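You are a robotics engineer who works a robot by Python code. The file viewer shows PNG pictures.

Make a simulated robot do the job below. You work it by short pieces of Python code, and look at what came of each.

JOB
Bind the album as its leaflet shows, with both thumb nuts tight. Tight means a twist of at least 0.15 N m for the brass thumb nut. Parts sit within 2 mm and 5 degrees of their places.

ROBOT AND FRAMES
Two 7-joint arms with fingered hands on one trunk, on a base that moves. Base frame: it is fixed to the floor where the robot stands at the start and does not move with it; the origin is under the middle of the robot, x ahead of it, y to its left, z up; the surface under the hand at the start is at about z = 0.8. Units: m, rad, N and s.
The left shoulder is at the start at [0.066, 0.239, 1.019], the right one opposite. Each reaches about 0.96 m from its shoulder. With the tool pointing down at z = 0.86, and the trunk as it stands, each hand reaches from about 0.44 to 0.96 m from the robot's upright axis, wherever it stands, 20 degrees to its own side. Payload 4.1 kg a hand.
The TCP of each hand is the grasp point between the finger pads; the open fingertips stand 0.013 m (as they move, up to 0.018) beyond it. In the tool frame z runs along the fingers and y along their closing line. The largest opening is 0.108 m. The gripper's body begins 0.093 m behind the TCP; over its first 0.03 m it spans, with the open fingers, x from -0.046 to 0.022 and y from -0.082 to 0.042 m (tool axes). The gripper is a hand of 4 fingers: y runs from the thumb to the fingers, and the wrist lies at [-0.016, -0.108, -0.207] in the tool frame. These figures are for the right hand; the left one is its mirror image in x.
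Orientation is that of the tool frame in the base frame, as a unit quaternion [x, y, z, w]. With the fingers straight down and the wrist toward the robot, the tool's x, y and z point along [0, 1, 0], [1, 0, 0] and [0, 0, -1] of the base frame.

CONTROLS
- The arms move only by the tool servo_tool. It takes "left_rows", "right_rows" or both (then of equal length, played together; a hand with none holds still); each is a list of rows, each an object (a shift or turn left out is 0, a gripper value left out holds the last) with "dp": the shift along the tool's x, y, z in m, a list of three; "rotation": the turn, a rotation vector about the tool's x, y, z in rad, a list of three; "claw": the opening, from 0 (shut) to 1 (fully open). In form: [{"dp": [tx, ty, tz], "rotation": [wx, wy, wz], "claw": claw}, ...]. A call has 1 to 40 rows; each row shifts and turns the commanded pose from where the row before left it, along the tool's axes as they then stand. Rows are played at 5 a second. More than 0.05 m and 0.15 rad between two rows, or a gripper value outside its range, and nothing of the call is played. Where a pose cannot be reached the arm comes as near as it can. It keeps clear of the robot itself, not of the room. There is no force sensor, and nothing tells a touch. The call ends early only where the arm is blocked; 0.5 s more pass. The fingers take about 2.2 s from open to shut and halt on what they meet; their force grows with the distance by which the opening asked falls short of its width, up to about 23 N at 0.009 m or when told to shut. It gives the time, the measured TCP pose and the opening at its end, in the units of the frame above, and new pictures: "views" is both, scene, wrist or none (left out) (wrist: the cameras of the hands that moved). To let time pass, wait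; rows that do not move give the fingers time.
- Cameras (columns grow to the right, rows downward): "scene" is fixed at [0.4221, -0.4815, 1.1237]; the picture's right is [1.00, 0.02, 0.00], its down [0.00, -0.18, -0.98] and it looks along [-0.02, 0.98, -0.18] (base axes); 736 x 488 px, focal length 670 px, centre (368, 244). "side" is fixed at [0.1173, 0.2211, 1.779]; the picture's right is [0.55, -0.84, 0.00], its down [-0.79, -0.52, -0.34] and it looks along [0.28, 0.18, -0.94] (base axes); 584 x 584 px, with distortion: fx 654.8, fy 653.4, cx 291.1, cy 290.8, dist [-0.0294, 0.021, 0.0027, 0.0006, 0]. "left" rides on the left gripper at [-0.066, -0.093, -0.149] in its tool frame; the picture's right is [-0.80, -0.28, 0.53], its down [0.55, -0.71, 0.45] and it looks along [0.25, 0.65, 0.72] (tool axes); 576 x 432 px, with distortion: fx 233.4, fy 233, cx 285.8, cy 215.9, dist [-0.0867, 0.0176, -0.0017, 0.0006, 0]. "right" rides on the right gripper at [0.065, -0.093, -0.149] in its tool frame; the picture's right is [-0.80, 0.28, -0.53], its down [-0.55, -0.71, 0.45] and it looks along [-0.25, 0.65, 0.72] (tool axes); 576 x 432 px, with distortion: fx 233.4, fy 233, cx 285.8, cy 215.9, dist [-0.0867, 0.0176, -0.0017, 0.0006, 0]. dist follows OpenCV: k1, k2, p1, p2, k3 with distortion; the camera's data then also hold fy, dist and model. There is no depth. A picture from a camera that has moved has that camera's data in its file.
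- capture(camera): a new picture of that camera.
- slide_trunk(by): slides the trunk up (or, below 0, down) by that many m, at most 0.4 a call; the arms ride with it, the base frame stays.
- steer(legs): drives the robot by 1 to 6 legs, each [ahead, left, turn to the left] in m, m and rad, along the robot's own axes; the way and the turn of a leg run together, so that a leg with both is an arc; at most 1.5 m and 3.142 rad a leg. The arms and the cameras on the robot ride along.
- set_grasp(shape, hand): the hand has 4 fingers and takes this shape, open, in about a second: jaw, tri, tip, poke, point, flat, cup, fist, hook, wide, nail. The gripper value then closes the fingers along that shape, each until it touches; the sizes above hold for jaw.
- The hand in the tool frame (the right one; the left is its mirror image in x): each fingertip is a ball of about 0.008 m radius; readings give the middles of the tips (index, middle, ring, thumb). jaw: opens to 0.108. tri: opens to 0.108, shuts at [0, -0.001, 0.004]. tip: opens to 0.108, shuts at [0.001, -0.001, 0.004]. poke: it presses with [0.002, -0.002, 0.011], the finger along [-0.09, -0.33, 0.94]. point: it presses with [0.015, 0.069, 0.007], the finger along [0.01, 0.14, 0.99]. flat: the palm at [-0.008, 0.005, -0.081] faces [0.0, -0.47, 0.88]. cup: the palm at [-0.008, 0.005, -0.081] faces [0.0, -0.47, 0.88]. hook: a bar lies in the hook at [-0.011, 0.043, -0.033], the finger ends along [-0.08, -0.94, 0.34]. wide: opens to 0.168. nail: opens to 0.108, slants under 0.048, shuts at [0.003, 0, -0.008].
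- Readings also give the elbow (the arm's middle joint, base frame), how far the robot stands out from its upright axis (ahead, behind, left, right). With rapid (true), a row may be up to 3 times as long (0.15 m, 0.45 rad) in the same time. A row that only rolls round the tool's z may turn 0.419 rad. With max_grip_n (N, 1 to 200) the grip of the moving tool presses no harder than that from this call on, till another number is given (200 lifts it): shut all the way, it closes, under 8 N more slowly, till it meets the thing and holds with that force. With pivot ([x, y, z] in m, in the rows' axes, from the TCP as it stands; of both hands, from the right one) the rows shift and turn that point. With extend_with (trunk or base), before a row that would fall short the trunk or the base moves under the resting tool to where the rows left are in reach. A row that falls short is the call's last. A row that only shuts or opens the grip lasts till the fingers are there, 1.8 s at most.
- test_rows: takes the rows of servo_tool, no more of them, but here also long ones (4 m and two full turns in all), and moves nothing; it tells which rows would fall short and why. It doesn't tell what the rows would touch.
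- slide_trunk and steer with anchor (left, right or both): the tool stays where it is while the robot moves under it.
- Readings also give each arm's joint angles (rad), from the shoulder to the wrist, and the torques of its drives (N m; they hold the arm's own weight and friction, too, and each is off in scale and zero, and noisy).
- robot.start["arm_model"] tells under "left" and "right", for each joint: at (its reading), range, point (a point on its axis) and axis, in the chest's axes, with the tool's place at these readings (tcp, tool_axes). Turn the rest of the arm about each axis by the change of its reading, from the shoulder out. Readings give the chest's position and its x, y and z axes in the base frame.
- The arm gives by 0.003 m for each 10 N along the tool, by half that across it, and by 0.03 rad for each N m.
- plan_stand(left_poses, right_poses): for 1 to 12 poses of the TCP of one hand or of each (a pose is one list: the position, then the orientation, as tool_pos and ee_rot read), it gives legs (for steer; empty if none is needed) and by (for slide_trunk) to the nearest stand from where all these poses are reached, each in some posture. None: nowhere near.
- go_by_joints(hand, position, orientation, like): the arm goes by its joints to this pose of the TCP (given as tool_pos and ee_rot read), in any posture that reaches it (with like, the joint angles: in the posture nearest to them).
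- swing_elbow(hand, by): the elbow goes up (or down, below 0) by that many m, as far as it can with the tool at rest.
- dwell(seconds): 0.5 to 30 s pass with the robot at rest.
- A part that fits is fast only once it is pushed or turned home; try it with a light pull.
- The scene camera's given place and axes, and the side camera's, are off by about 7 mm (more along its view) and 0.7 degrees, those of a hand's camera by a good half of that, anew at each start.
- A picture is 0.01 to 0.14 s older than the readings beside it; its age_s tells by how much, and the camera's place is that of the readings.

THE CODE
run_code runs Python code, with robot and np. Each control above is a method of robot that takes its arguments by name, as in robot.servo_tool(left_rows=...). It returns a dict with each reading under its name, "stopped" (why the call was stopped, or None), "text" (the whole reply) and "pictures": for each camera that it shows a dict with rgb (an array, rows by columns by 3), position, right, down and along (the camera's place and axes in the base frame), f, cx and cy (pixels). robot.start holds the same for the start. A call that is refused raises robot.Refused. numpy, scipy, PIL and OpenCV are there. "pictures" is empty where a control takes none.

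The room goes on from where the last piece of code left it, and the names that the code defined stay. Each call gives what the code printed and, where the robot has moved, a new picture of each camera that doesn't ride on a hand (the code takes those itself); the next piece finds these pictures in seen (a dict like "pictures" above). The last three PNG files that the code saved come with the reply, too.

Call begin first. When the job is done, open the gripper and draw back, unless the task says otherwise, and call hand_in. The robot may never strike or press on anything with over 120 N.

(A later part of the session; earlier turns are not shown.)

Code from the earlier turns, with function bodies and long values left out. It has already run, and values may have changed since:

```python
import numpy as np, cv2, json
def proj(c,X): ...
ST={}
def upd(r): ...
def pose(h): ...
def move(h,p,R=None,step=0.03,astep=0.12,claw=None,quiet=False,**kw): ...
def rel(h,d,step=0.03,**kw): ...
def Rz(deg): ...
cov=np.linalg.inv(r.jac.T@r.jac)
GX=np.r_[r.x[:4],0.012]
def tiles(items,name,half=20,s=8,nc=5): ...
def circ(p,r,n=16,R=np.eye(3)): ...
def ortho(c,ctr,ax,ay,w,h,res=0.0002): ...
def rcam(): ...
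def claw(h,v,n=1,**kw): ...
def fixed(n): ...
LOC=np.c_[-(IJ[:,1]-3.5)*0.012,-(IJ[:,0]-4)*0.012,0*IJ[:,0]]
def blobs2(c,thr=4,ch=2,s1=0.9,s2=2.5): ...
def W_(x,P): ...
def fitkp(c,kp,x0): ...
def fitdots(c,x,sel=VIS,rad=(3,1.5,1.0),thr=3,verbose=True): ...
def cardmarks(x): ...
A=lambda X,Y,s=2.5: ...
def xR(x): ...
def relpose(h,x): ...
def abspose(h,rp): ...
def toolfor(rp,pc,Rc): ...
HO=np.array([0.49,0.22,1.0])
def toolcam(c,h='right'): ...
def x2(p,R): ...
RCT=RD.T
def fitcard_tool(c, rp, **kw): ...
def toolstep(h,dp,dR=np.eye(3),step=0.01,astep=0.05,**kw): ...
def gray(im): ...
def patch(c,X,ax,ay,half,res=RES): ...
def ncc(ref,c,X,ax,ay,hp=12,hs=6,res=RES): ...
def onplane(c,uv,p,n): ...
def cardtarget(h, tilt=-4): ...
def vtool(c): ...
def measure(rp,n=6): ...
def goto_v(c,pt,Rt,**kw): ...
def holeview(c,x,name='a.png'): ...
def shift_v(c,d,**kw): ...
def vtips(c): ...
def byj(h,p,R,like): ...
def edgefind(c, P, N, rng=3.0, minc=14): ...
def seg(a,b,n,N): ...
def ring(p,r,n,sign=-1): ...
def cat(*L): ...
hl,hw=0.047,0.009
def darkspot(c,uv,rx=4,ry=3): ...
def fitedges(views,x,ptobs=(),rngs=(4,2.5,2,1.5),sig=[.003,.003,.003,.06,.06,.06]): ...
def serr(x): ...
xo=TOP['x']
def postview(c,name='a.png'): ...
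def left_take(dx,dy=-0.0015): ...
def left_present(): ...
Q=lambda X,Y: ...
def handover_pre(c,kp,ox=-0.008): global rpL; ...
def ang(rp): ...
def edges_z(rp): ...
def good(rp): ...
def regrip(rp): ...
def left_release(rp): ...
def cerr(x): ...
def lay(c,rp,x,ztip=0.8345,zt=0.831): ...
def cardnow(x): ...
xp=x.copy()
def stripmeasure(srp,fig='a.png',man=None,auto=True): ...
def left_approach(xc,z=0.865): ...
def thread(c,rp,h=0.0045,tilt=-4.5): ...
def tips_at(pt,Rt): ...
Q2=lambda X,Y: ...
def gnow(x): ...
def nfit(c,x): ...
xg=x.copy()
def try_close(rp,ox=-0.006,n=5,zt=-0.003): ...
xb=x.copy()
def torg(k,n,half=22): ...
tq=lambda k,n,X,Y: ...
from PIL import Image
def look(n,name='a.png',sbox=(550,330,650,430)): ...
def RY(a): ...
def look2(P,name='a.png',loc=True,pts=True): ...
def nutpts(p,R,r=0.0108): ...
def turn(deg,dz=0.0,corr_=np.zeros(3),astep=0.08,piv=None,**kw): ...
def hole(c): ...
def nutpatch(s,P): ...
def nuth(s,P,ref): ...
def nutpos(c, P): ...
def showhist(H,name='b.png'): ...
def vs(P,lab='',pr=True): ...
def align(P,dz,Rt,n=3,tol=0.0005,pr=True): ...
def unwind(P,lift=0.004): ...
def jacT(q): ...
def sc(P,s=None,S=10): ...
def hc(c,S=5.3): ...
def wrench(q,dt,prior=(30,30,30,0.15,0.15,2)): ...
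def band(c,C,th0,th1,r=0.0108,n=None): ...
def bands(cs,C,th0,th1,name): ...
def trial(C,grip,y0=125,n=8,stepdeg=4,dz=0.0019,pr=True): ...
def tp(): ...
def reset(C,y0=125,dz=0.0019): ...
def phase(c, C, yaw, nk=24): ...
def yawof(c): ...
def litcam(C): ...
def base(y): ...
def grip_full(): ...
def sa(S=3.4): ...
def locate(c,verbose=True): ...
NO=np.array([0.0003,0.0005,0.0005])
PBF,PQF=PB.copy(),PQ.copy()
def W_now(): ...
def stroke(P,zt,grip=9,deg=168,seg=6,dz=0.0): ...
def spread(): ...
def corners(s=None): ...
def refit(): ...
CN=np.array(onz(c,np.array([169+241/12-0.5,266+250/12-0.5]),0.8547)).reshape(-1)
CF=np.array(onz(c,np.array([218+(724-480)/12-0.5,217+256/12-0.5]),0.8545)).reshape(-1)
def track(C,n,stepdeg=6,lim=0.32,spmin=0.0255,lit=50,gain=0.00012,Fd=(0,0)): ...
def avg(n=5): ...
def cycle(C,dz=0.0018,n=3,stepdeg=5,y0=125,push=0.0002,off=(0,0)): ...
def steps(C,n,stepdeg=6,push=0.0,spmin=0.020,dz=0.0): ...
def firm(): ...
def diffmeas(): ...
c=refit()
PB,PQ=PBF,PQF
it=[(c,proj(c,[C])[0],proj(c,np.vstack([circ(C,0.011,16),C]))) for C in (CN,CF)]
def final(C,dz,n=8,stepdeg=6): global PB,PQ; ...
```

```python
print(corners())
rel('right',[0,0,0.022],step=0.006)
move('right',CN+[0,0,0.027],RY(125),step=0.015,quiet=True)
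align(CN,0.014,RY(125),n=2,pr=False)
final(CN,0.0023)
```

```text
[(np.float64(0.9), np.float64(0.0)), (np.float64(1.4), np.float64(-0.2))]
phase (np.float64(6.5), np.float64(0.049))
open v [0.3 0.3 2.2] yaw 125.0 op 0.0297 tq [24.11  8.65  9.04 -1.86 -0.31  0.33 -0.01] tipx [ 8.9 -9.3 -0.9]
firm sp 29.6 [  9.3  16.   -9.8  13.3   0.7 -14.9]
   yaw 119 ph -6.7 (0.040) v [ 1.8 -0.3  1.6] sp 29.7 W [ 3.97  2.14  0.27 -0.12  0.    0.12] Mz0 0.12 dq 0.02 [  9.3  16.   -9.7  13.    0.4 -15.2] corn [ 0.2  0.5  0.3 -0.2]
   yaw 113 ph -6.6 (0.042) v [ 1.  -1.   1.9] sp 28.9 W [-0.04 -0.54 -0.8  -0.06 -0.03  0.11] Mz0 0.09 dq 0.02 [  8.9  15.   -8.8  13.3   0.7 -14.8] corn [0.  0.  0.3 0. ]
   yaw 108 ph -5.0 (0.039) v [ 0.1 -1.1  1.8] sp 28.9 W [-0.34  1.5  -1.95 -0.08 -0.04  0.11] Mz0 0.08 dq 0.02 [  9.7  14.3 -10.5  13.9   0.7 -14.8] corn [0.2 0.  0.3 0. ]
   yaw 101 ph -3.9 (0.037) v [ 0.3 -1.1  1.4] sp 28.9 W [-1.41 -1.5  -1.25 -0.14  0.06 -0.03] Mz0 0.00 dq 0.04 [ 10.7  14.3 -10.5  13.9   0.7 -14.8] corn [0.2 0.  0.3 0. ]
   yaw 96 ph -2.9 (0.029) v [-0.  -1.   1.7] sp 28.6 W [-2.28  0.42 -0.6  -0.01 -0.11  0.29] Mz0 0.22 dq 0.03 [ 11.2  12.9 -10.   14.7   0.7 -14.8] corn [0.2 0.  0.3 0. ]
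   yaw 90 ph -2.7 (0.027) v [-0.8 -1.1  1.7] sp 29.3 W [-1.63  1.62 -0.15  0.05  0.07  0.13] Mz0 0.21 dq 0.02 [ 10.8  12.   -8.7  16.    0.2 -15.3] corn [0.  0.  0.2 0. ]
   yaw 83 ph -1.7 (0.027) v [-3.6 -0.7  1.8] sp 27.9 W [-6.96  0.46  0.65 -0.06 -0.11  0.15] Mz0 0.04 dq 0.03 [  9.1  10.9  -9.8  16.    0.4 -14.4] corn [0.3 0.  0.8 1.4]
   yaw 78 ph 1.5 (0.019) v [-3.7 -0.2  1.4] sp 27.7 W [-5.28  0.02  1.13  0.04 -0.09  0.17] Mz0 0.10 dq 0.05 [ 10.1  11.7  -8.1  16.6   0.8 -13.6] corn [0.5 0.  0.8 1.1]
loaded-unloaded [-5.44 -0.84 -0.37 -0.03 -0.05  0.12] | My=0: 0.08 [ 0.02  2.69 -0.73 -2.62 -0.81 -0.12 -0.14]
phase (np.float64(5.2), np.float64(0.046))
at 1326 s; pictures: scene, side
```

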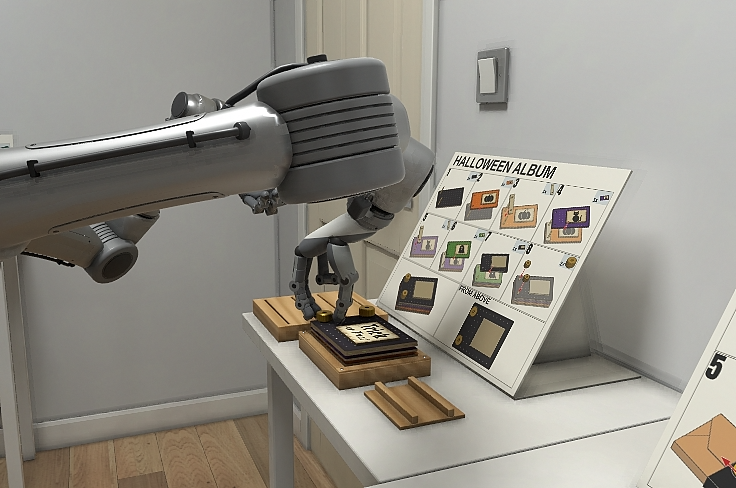

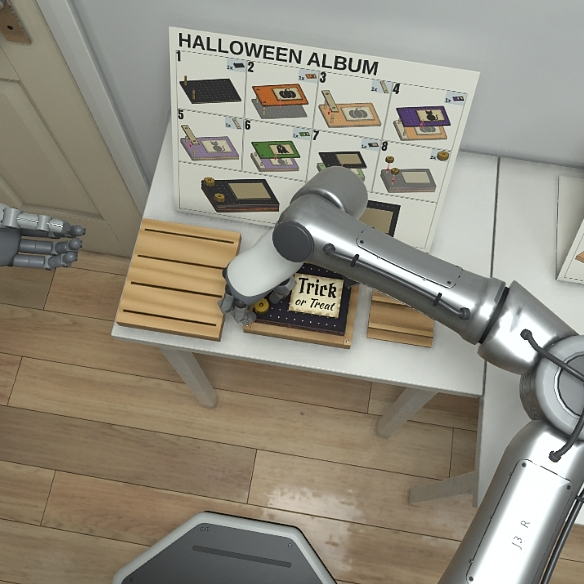

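```python
def final(C,dz,y0=125,n=8,stepdeg=6,gain=0.0,off=(0,0),newbase=True):
    global PB,PQ
    Co=C+RY(y0)@np.array([off[0],off[1],0])
    if newbase:
        reset(Co,y0=y0,dz=dz+0.0015)
        B=[]
        for k in range(n+1):
            turn(stepdeg,0,astep=0.145);p,R=pose('right')
            B.append((np.degrees(np.arctan2(R[1,1],R[0,1])),np.array(ST['right_joint angles']),np.array(ST['right_joint torques'])))
        y_=np.array([b[0] for b in B])/100
        PB=np.polyfit(y_,np.array([b[2] for b in B]),2);PQ=np.polyfit(y_,np.array([b[1] for b in B]),2)
    reset(Co,y0=y0,dz=dz); ph0=litcam(C)[1]; print('phase',ph0); vs(C,'open')
    firm(); w=np.zeros(6)
    for k in range(n):
        cr=-np.r_[np.clip(w[:2]-[1,0],-5,5),0]*gain if k else np.zeros(3)
        turn(stepdeg,0,cr,astep=0.145);y,w=W_now();tq=np.array(ST['right_joint torques']);c,ph=litcam(C);co=corners();p,R=vtool(c)
        dq=np.abs(np.array(ST['right_joint angles'])-base(y)[1]).max()
        w0=wrench(np.array(ST['right_joint angles']),tq-base(y)[0],prior=(30,30,30,0.15,0.005,2))[0][5]
        print('   yaw %.0f ph %.1f (%.3f)'%(y,ph[0],ph[1]),'v',((p+R@NO-C)*1e3).round(1),'sp %.1f'%(spread()*1e3),'W',w.round(2),'Mz0 %.2f'%w0,'dq %.2f'%dq,np.array(tp())[:,:2].ravel(),'corn',np.array(co).ravel())
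        if spread()<0.0245 or max(co[0][1],co[1][1])>1.8 or np.linalg.norm(w[:2])>10: print('halt');break
    diffmeas()
    reset(Co,y0=y0,dz=dz); print('phase',litcam(C)[1])
final(CN,0.0023,y0=104,n=8,stepdeg=5)
```

```text
phase (np.float64(-5.5), np.float64(0.042))
open v [-0.1 -0.2  1.2] yaw 103.9 op 0.0292 tq [22.45  8.04  8.93 -2.4  -0.63  0.65  0.  ] tipx [ 9.6 -8.2 -1.3]
firm sp 28.5 [ 11.6  14.   -9.2  12.8   0.2 -15.1]
   yaw 99 ph -5.3 (0.038) v [ 0.6 -0.4  1.5] sp 28.8 W [ 0.48  0.01  0.17 -0.06  0.01  0.14] Mz0 0.15 dq 0.06 [ 11.   12.8  -9.   14.5   0.2 -15.1] corn [ 0.2  0.   0.5 -0.2]
   yaw 94 ph -4.3 (0.029) v [ 0.8 -0.3  1.4] sp 29.2 W [ 0.84  0.29 -0.22 -0.08  0.04  0.12] Mz0 0.14 dq 0.01 [ 11.   12.8  -9.1  13.7   0.1 -15.9] corn [0.  0.  0.2 0. ]
   yaw 89 ph -4.7 (0.029) v [ 0.3 -0.1  1.5] sp 29.4 W [-1.09 -0.87 -0.39  0.06 -0.08  0.33] Mz0 0.27 dq 0.02 [ 10.2  13.4  -9.1  13.7   0.1 -15.9] corn [0.2 0.  0.2 0. ]
   yaw 84 ph -3.9 (0.026) v [-0.9  0.1  1.3] sp 29.7 W [-3.68 -0.86 -0.53 -0.02 -0.1   0.15] Mz0 0.08 dq 0.01 [ 10.2  12.6  -9.8  14.9   0.1 -15.9] corn [0.2 0.  0.5 0.2]
   yaw 79 ph -2.1 (0.018) v [-0.3 -0.4  1.1] sp 28.2 W [-5.32 -0.06  0.06  0.03 -0.04 -0.02] Mz0 -0.05 dq 0.01 [  9.   13.8  -9.7  14.4  -0.2 -14.1] corn [ 0.8  0.   1.2 -0.2]
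   yaw 74 ph -0.7 (0.017) v [ 0.7 -0.3  1. ] sp 28.4 W [-3.13  1.47  1.79  0.   -0.03  0.02] Mz0 0.00 dq 0.08 [ 10.1  13.5 -10.2  12.3  -0.1 -15.5] corn [0.2 0.  0.3 0. ]
   yaw 69 ph -0.5 (0.017) v [ 0.4 -0.4  0.4] sp 28.0 W [-1.38  1.19  2.06 -0.03  0.03  0.13] Mz0 0.15 dq 0.15 [ 10.3  12.8 -10.2  12.3  -0.1 -15.5] corn [0.2 0.  0.2 0. ]
   yaw 64 ph -0.1 (0.014) v [ 0.1  0.1 -0.1] sp 28.2 W [-2.2   1.27  2.64  0.06 -0.    0.15] Mz0 0.15 dq 0.09 [  8.6  13.1 -10.2  12.3  -0.1 -15.5] corn [0.2 0.  0.2 0. ]
loaded-unloaded [-1.99 -0.98 -0.48  0.01 -0.    0.19] | My=0: 0.18 [-0.05  1.11 -0.56 -1.04  0.08 -0.52  0.06]
phase (np.float64(5.3), np.float64(0.047))
at 1374 s; pictures: scene, side
```

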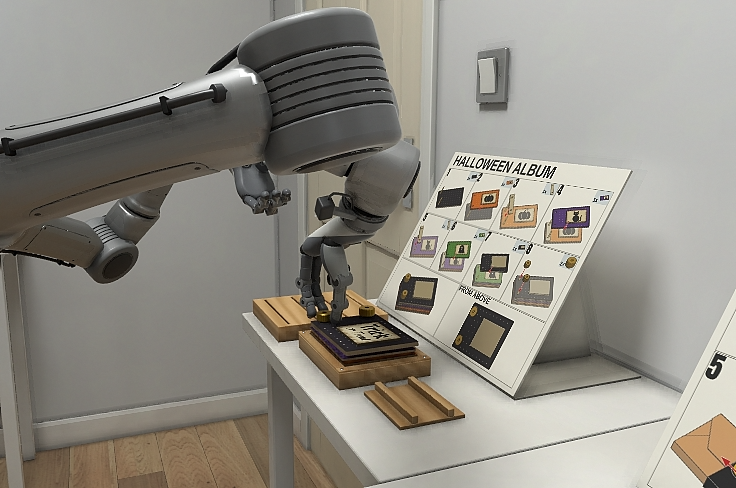

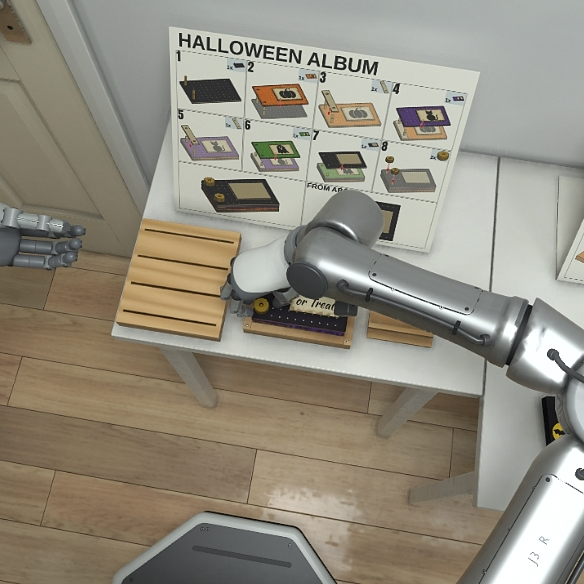

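```python
print(corners()); a0=sa(5)
rel('right',[0,0,0.03],step=0.006)
print(corners()); a1=sa(5)
Image.fromarray(np.hstack([a0,a1])).save('a.png')
c=refit(); print(corners())
Image.fromarray(fixed('scene')['rgb']).crop((285,270,440,400)).resize((1240,1040),Image.BICUBIC).save('b.png')
Image.fromarray(c['rgb']).resize((1152,864),Image.LANCZOS).save('r.png')
```

```text
[(np.float64(1.6), np.float64(-0.2)), (np.float64(2.5), np.float64(-0.3))]
[(np.float64(1.6), np.float64(-0.2)), (np.float64(2.5), np.float64(-0.3))]
card offset mm [ 0.9 -1.  18. ] yaw 0.1 thumb [0.5191 0.2081 0.9021]
[ 0.5227  0.1856  0.841  -0.0088  0.0014  0.0075]
[(np.float64(1.6), np.float64(0.0)), (np.float64(2.3), np.float64(-0.3))]
at 1379 s; pictures: scene, side, a.png, b.png, r.png
```

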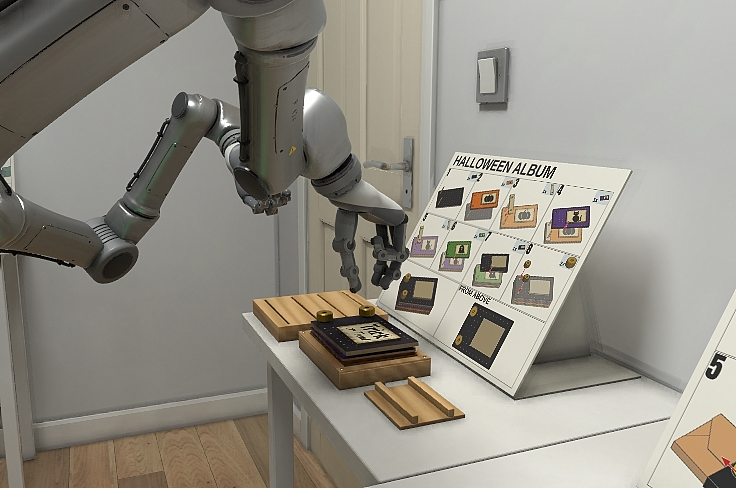

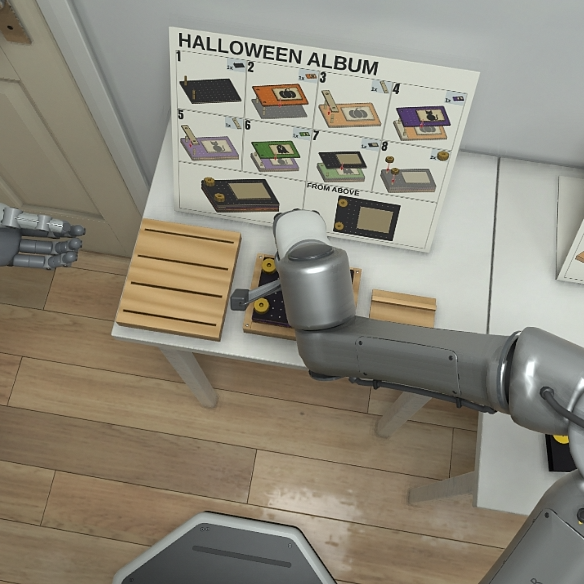

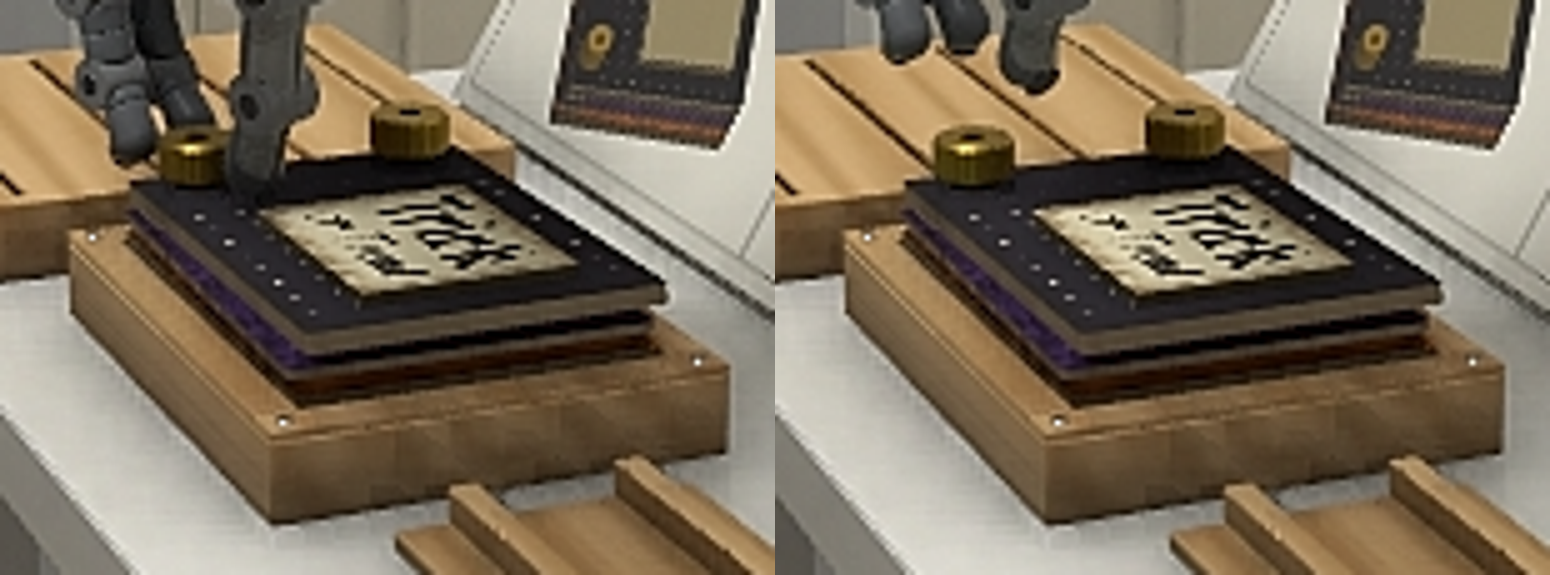

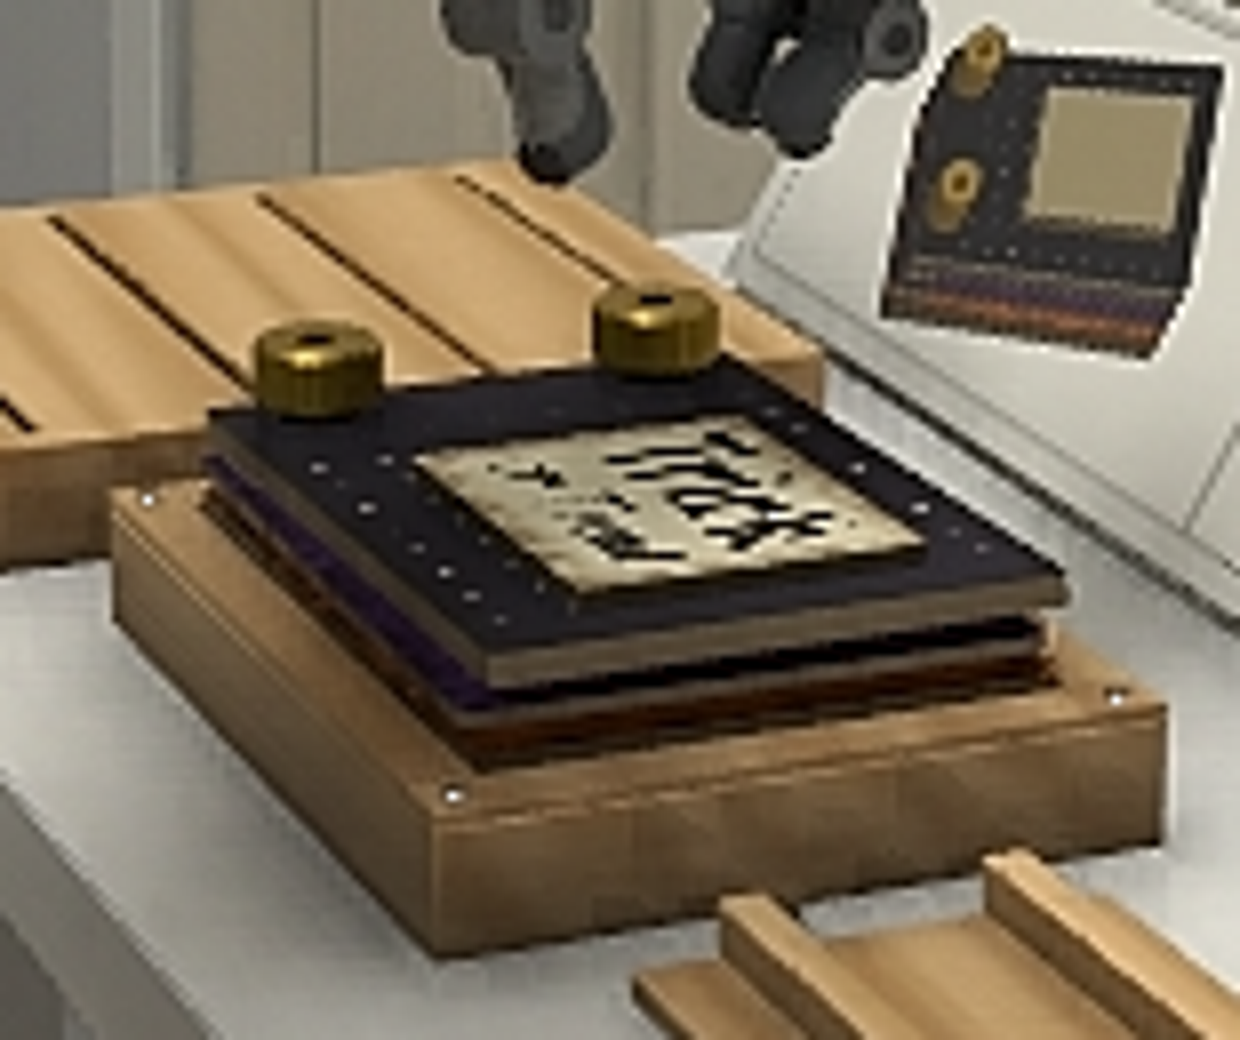

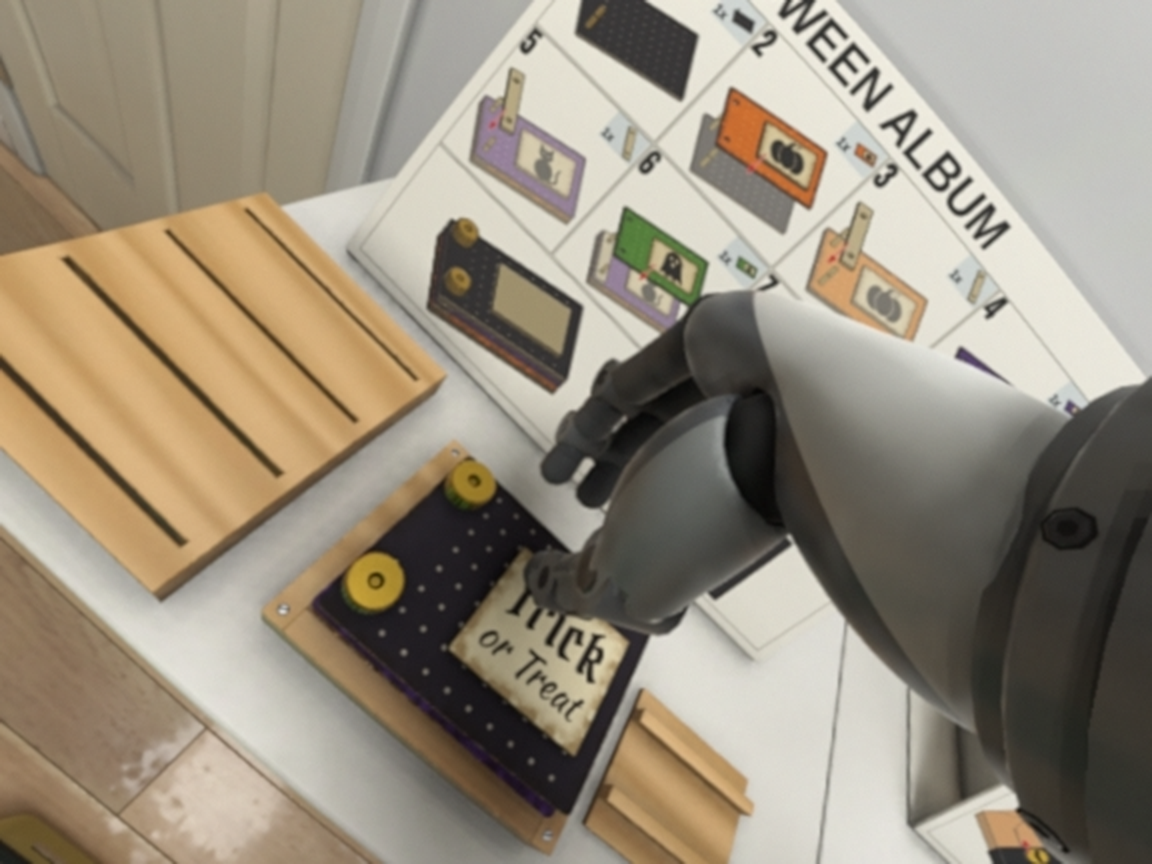

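```python
print('HO',HO,'RCT',RCT,'cov',np.round(cov,4) if np.size(cov)<40 else cov.shape,'hl,hw',hl,hw)
print('xo',xo,'xp',xp,'xg',xg,'xb',xb)
print(LOC.min(0),LOC.max(0))
print(pose('right'), toolcam(rcam())['position'])
```

```text
HO [0.49 0.22 1.  ] RCT [[ 0.  1.  0.]
 [ 1.  0.  0.]
 [-0. -0. -1.]] cov (88, 88) hl,hw 0.047 0.009
xo [0.5211 0.1862 0.8255 0.     0.     0.0061] xp [0.5218 0.1865 0.8319 0.     0.     0.0041] xg [ 0.5215  0.1865  0.8386  0.0011 -0.0038 -0.0007] xb [ 0.5214  0.1864  0.8415  0.004  -0.     -0.0064]
[-0.042 -0.048  0.   ] [0.042 0.048 0.   ]
(array([0.5406, 0.2162, 0.9054]), array([[-0.2575,  0.9663,  0.0004],
       [ 0.9663,  0.2575,  0.0056],
       [ 0.0053,  0.0019, -1.    ]])) [ 0.0626 -0.0933 -0.1456]
at 1379 s; pictures: none, as the robot has not moved
```

```python
ct=toolcam(rcam())
def campose(target,az,dist,ang=14,zt=None):
    # hand upright; the target appears 'ang' degrees left of the picture's centre
    R=RY(az); d=R@(np.cos(np.radians(ang))*ct['along']-np.sin(np.radians(ang))*ct['right'])
    return np.array(target)-dist*d-R@ct['position'],R
VV=[]
for tg,az in (((0.475,0.13,0.832),-20),((0.52,0.11,0.832),70),((0.475,0.24,0.832),-20)):
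    p_,R_=campose(tg,az,0.24,18); print(p_)
    p_[2]=max(p_[2],0.885)
    move('right',p_,R_,quiet=True)
    c=locate(rcam()); VV.append(c)
Image.fromarray(np.hstack([v['rgb'][:,60:380] for v in VV])).resize((1920,864),Image.LANCZOS).save('r.png')
```

```text
[0.4218 0.0815 0.8902]
locate n 56 near 1 dots 30 rms 0.09 shift [ 0.5 -1.   0.8] [-0.07 -0.15  0.12]
[0.5685 0.0568 0.8902]
locate n 125 near 0 dots 30 rms 0.08 shift [2.3 0.7 1.1] [-0.   -0.27  0.03]
[0.4218 0.1915 0.8902]
locate n 77 near 0 dots 24 rms 0.06 shift [0.  0.7 0. ] [-0.1  -0.02  0.09]
at 1387 s; pictures: scene, side, r.png
```

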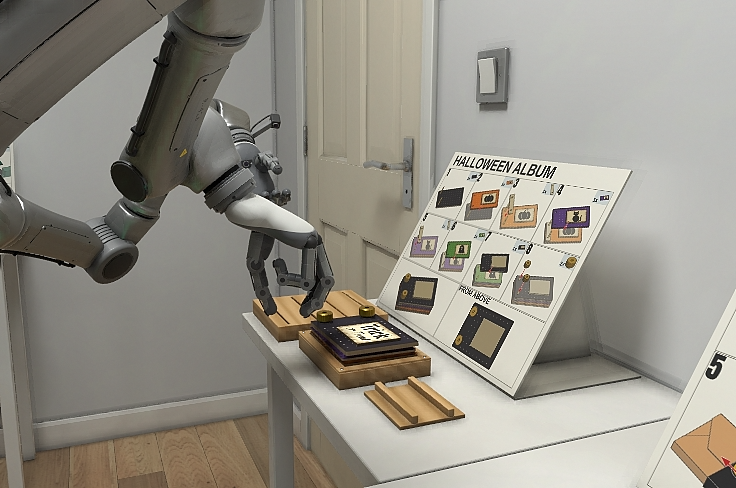

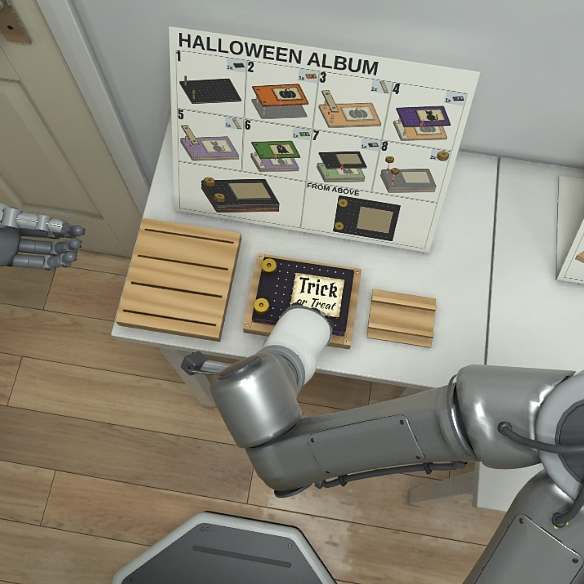

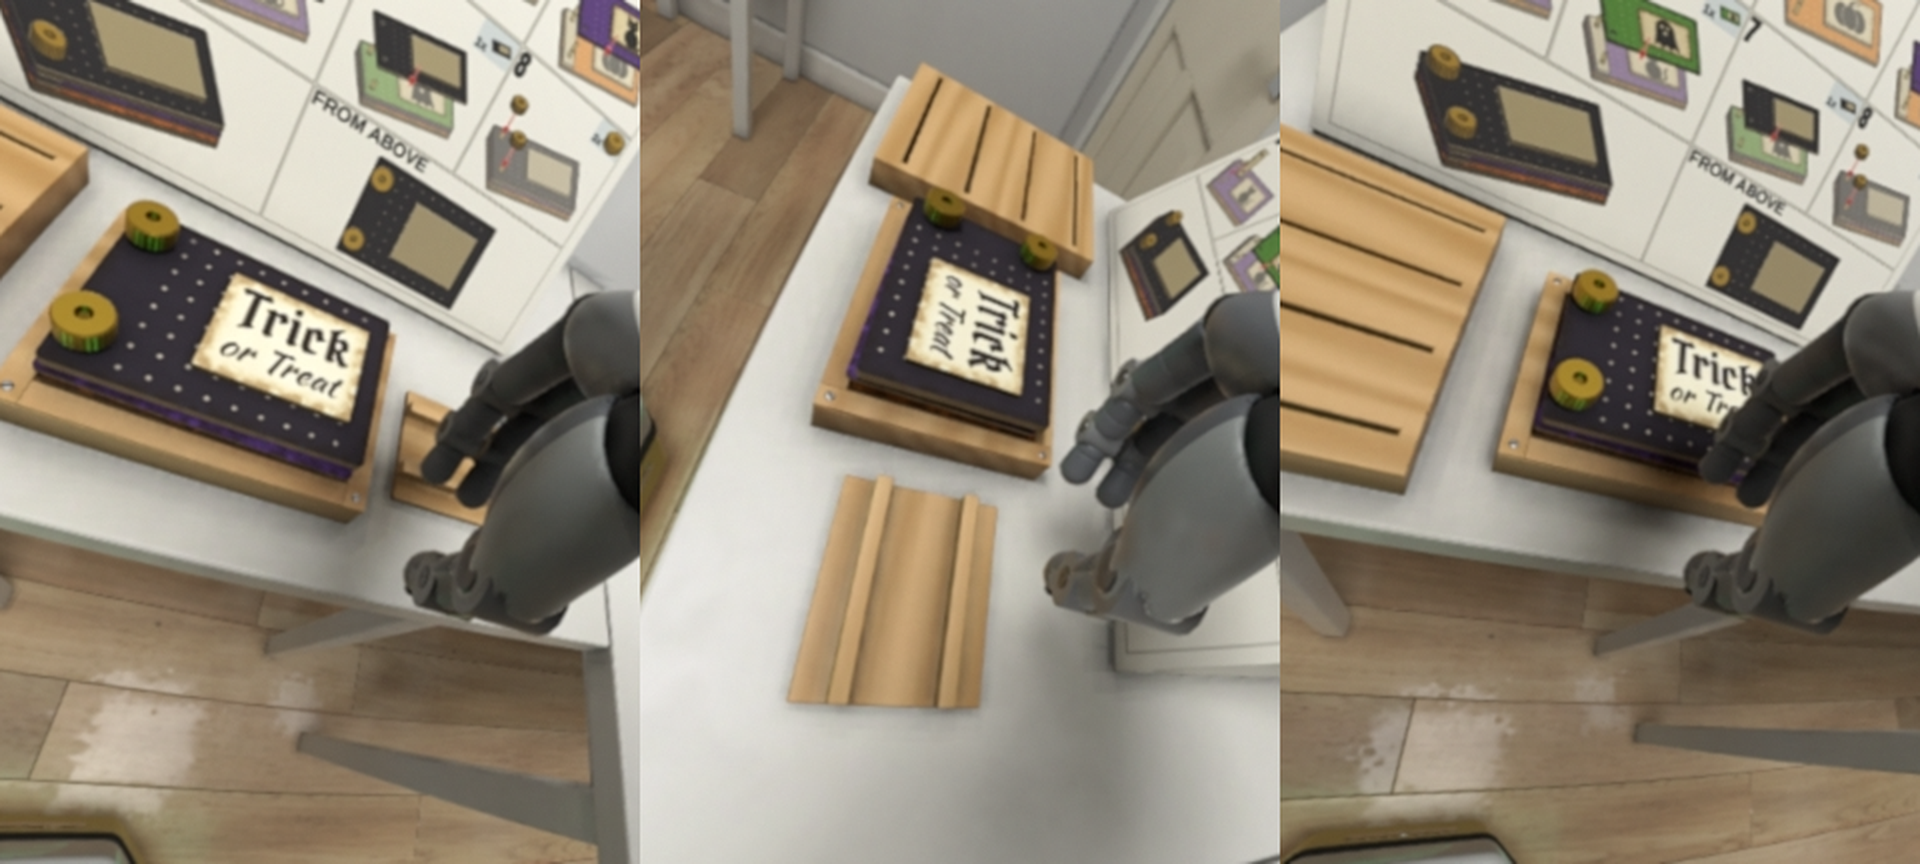

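```python
from PIL import ImageDraw
Rc=Rz(GX[3]);EX=Rc[:,0];EY=Rc[:,1];EZ=np.array([0,0,1.]);C0=np.array([GX[0],GX[1],0])
def face(c,ctr,ax,ay,w,h,res=0.0001,gain=2.2,tk=5):
    im=ortho(c,ctr,ax,ay,w,h,res);im=(np.clip((im/255.)**0.7*gain*0.7,0,1)*255).astype(np.uint8)
    I=Image.fromarray(im);d=ImageDraw.Draw(I)
    for k in range(-int(w*500//tk),int(w*500//tk)+1):
        X=(w/2+k*tk*1e-3)/res;d.line([(X,0),(X,10)],fill=(255,0,0));d.text((X+2,10),str(k*tk),fill=(255,0,0))
    for k in range(-int(h*500//2),int(h*500//2)+1):
        Y=(h/2+k*2e-3)/res;d.line([(0,Y),(10,Y)],fill=(255,0,0));d.text((12,Y-5),str(-k*2),fill=(255,0,0))
    return I
top=face(VV[0],C0+[0,0,0.8412],-EY,-EX,0.164,0.11,gain=1.6)
top.save('a.png')
A=face(VV[0],C0-0.047*EX+[0,0,0.832],-EY,-EZ,0.164,0.032)
B=face(VV[1],C0-0.075*EY+[0,0,0.832],EX,-EZ,0.164,0.032)
s=fixed('scene')
D=face(s,C0-0.075*EY+[0,0,0.832],EX,-EZ,0.164,0.032,gain=1.8)
Image.fromarray(np.vstack([np.array(A),np.array(B),np.array(D)])).save('b.png')
```

```text
at 1387 s; pictures: a.png, b.png
```

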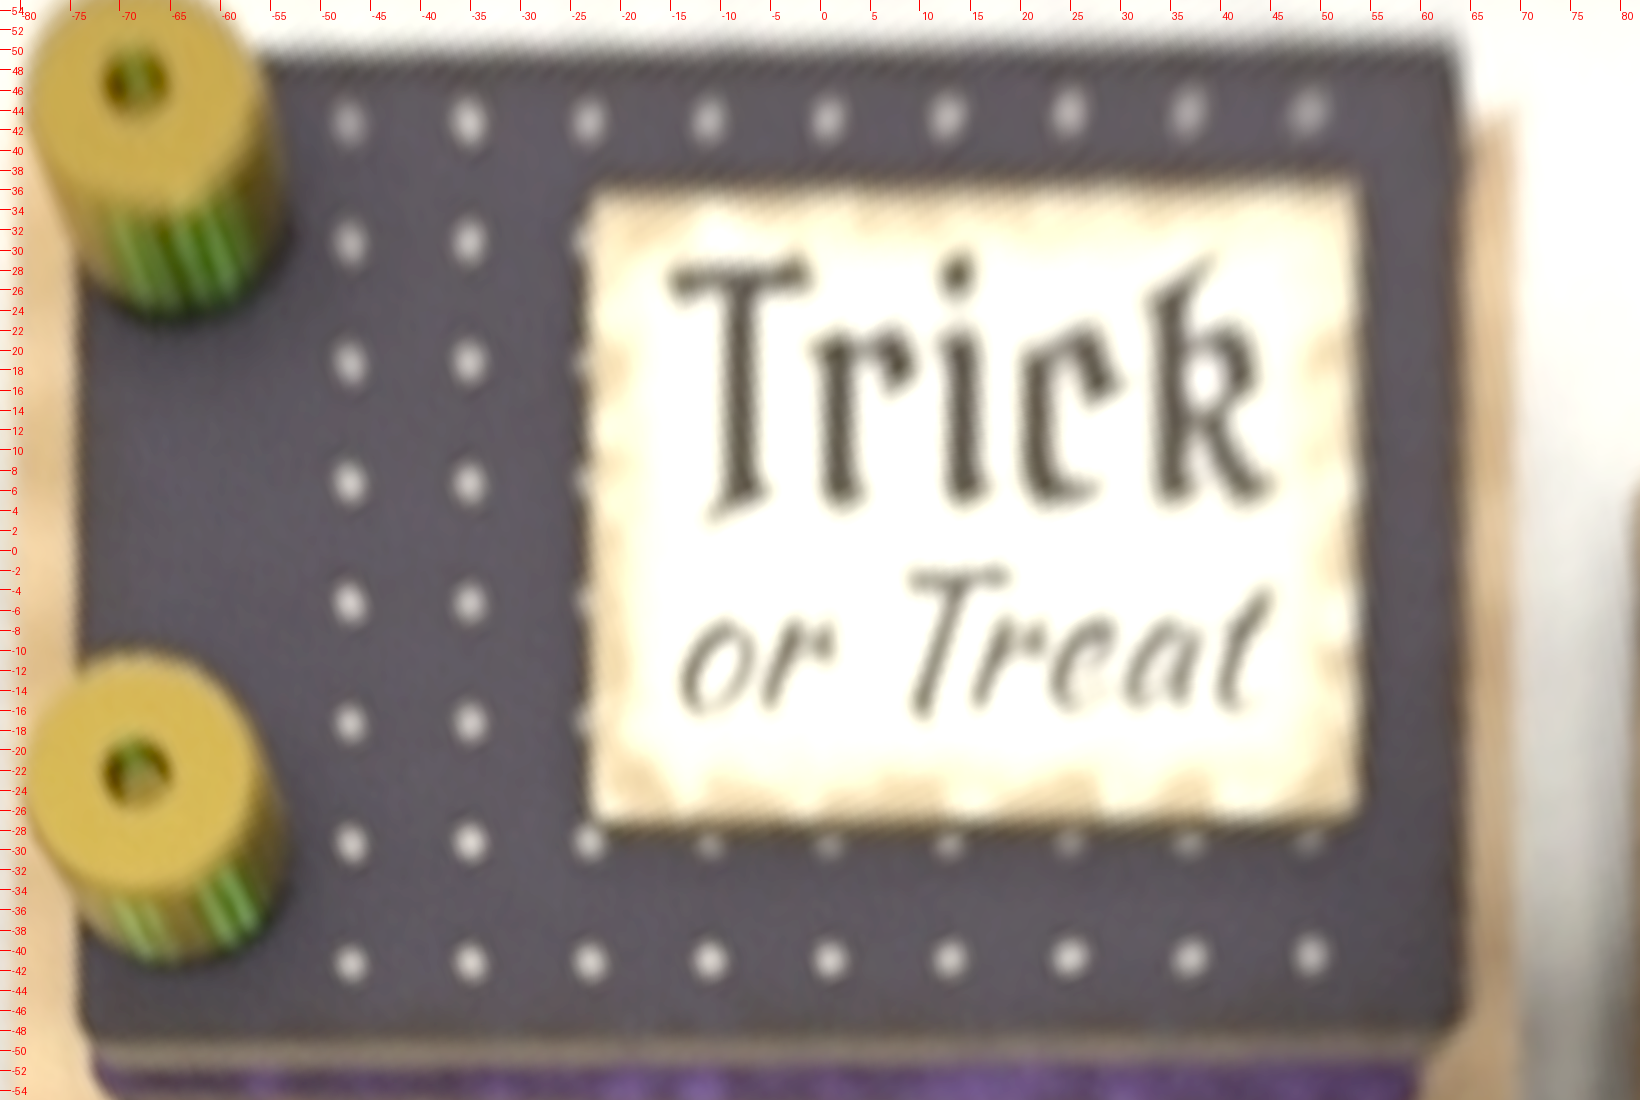

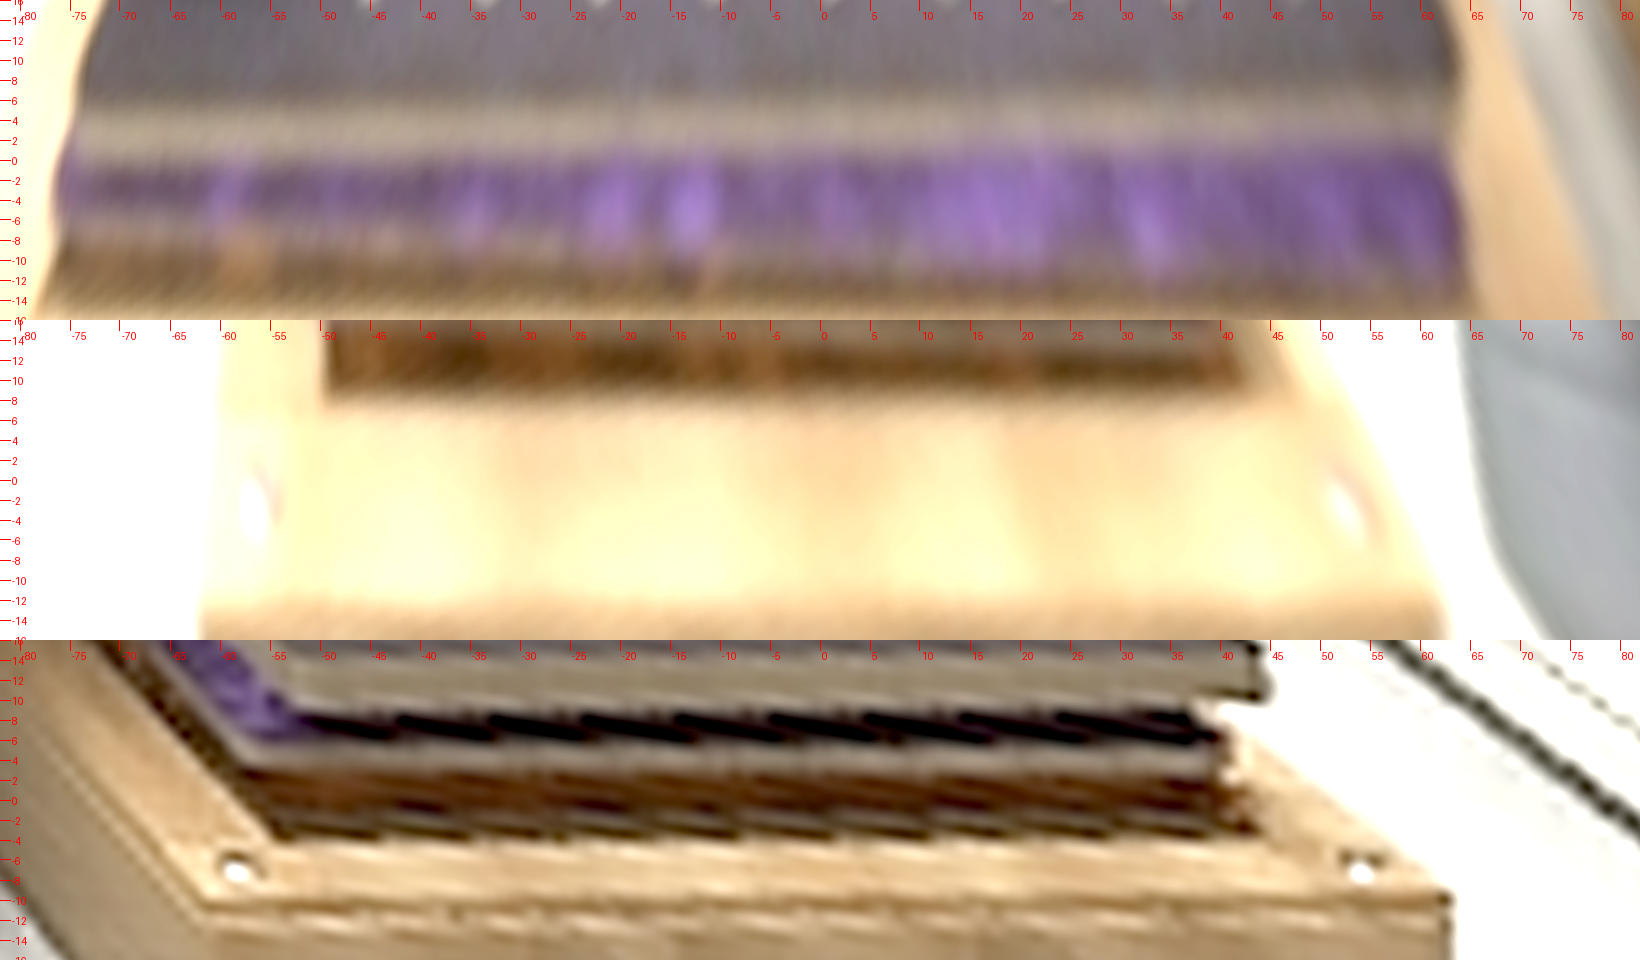

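```python
def faces(vn,vr,name='b.png'):
    A=face(vn,C0-0.049*EX+[0,0,0.832],-EY,-EZ,0.164,0.032)
    B=face(vr,C0-0.063*EY+[0,0,0.832],EX,-EZ,0.164,0.032,gain=2.6)
    D=face(fixed('scene'),C0-0.063*EY+[0,0,0.832],EX,-EZ,0.164,0.032,gain=1.8)
    out=[]
    for I in (A,B,D):
        d=ImageDraw.Draw(I)
        for z in (0.823,0.8255,0.8293,0.8319,0.8358,0.8412):
            Y=(0.016-(z-0.832))/1e-4
            for X in range(0,1640,40): d.line([(X,Y),(X+4,Y)],fill=(0,255,0))
        for X in ((330,1310) if I is not A else (70,1450)): d.line([(X,40),(X,280)],fill=(0,255,255))
        out.append(np.array(I))
    Image.fromarray(np.vstack(out)).save(name)
faces(VV[0],VV[1])
print(VV[0]['position'],VV[1]['position'])
face(VV[1],C0+[0,0,0.8319],-EY,-EX,0.164,0.116,gain=2.4).save('a.png')
```

```text
[0.368  0.1855 1.0359] [ 0.4805 -0.011   1.0372]
at 1387 s; pictures: b.png, a.png
```

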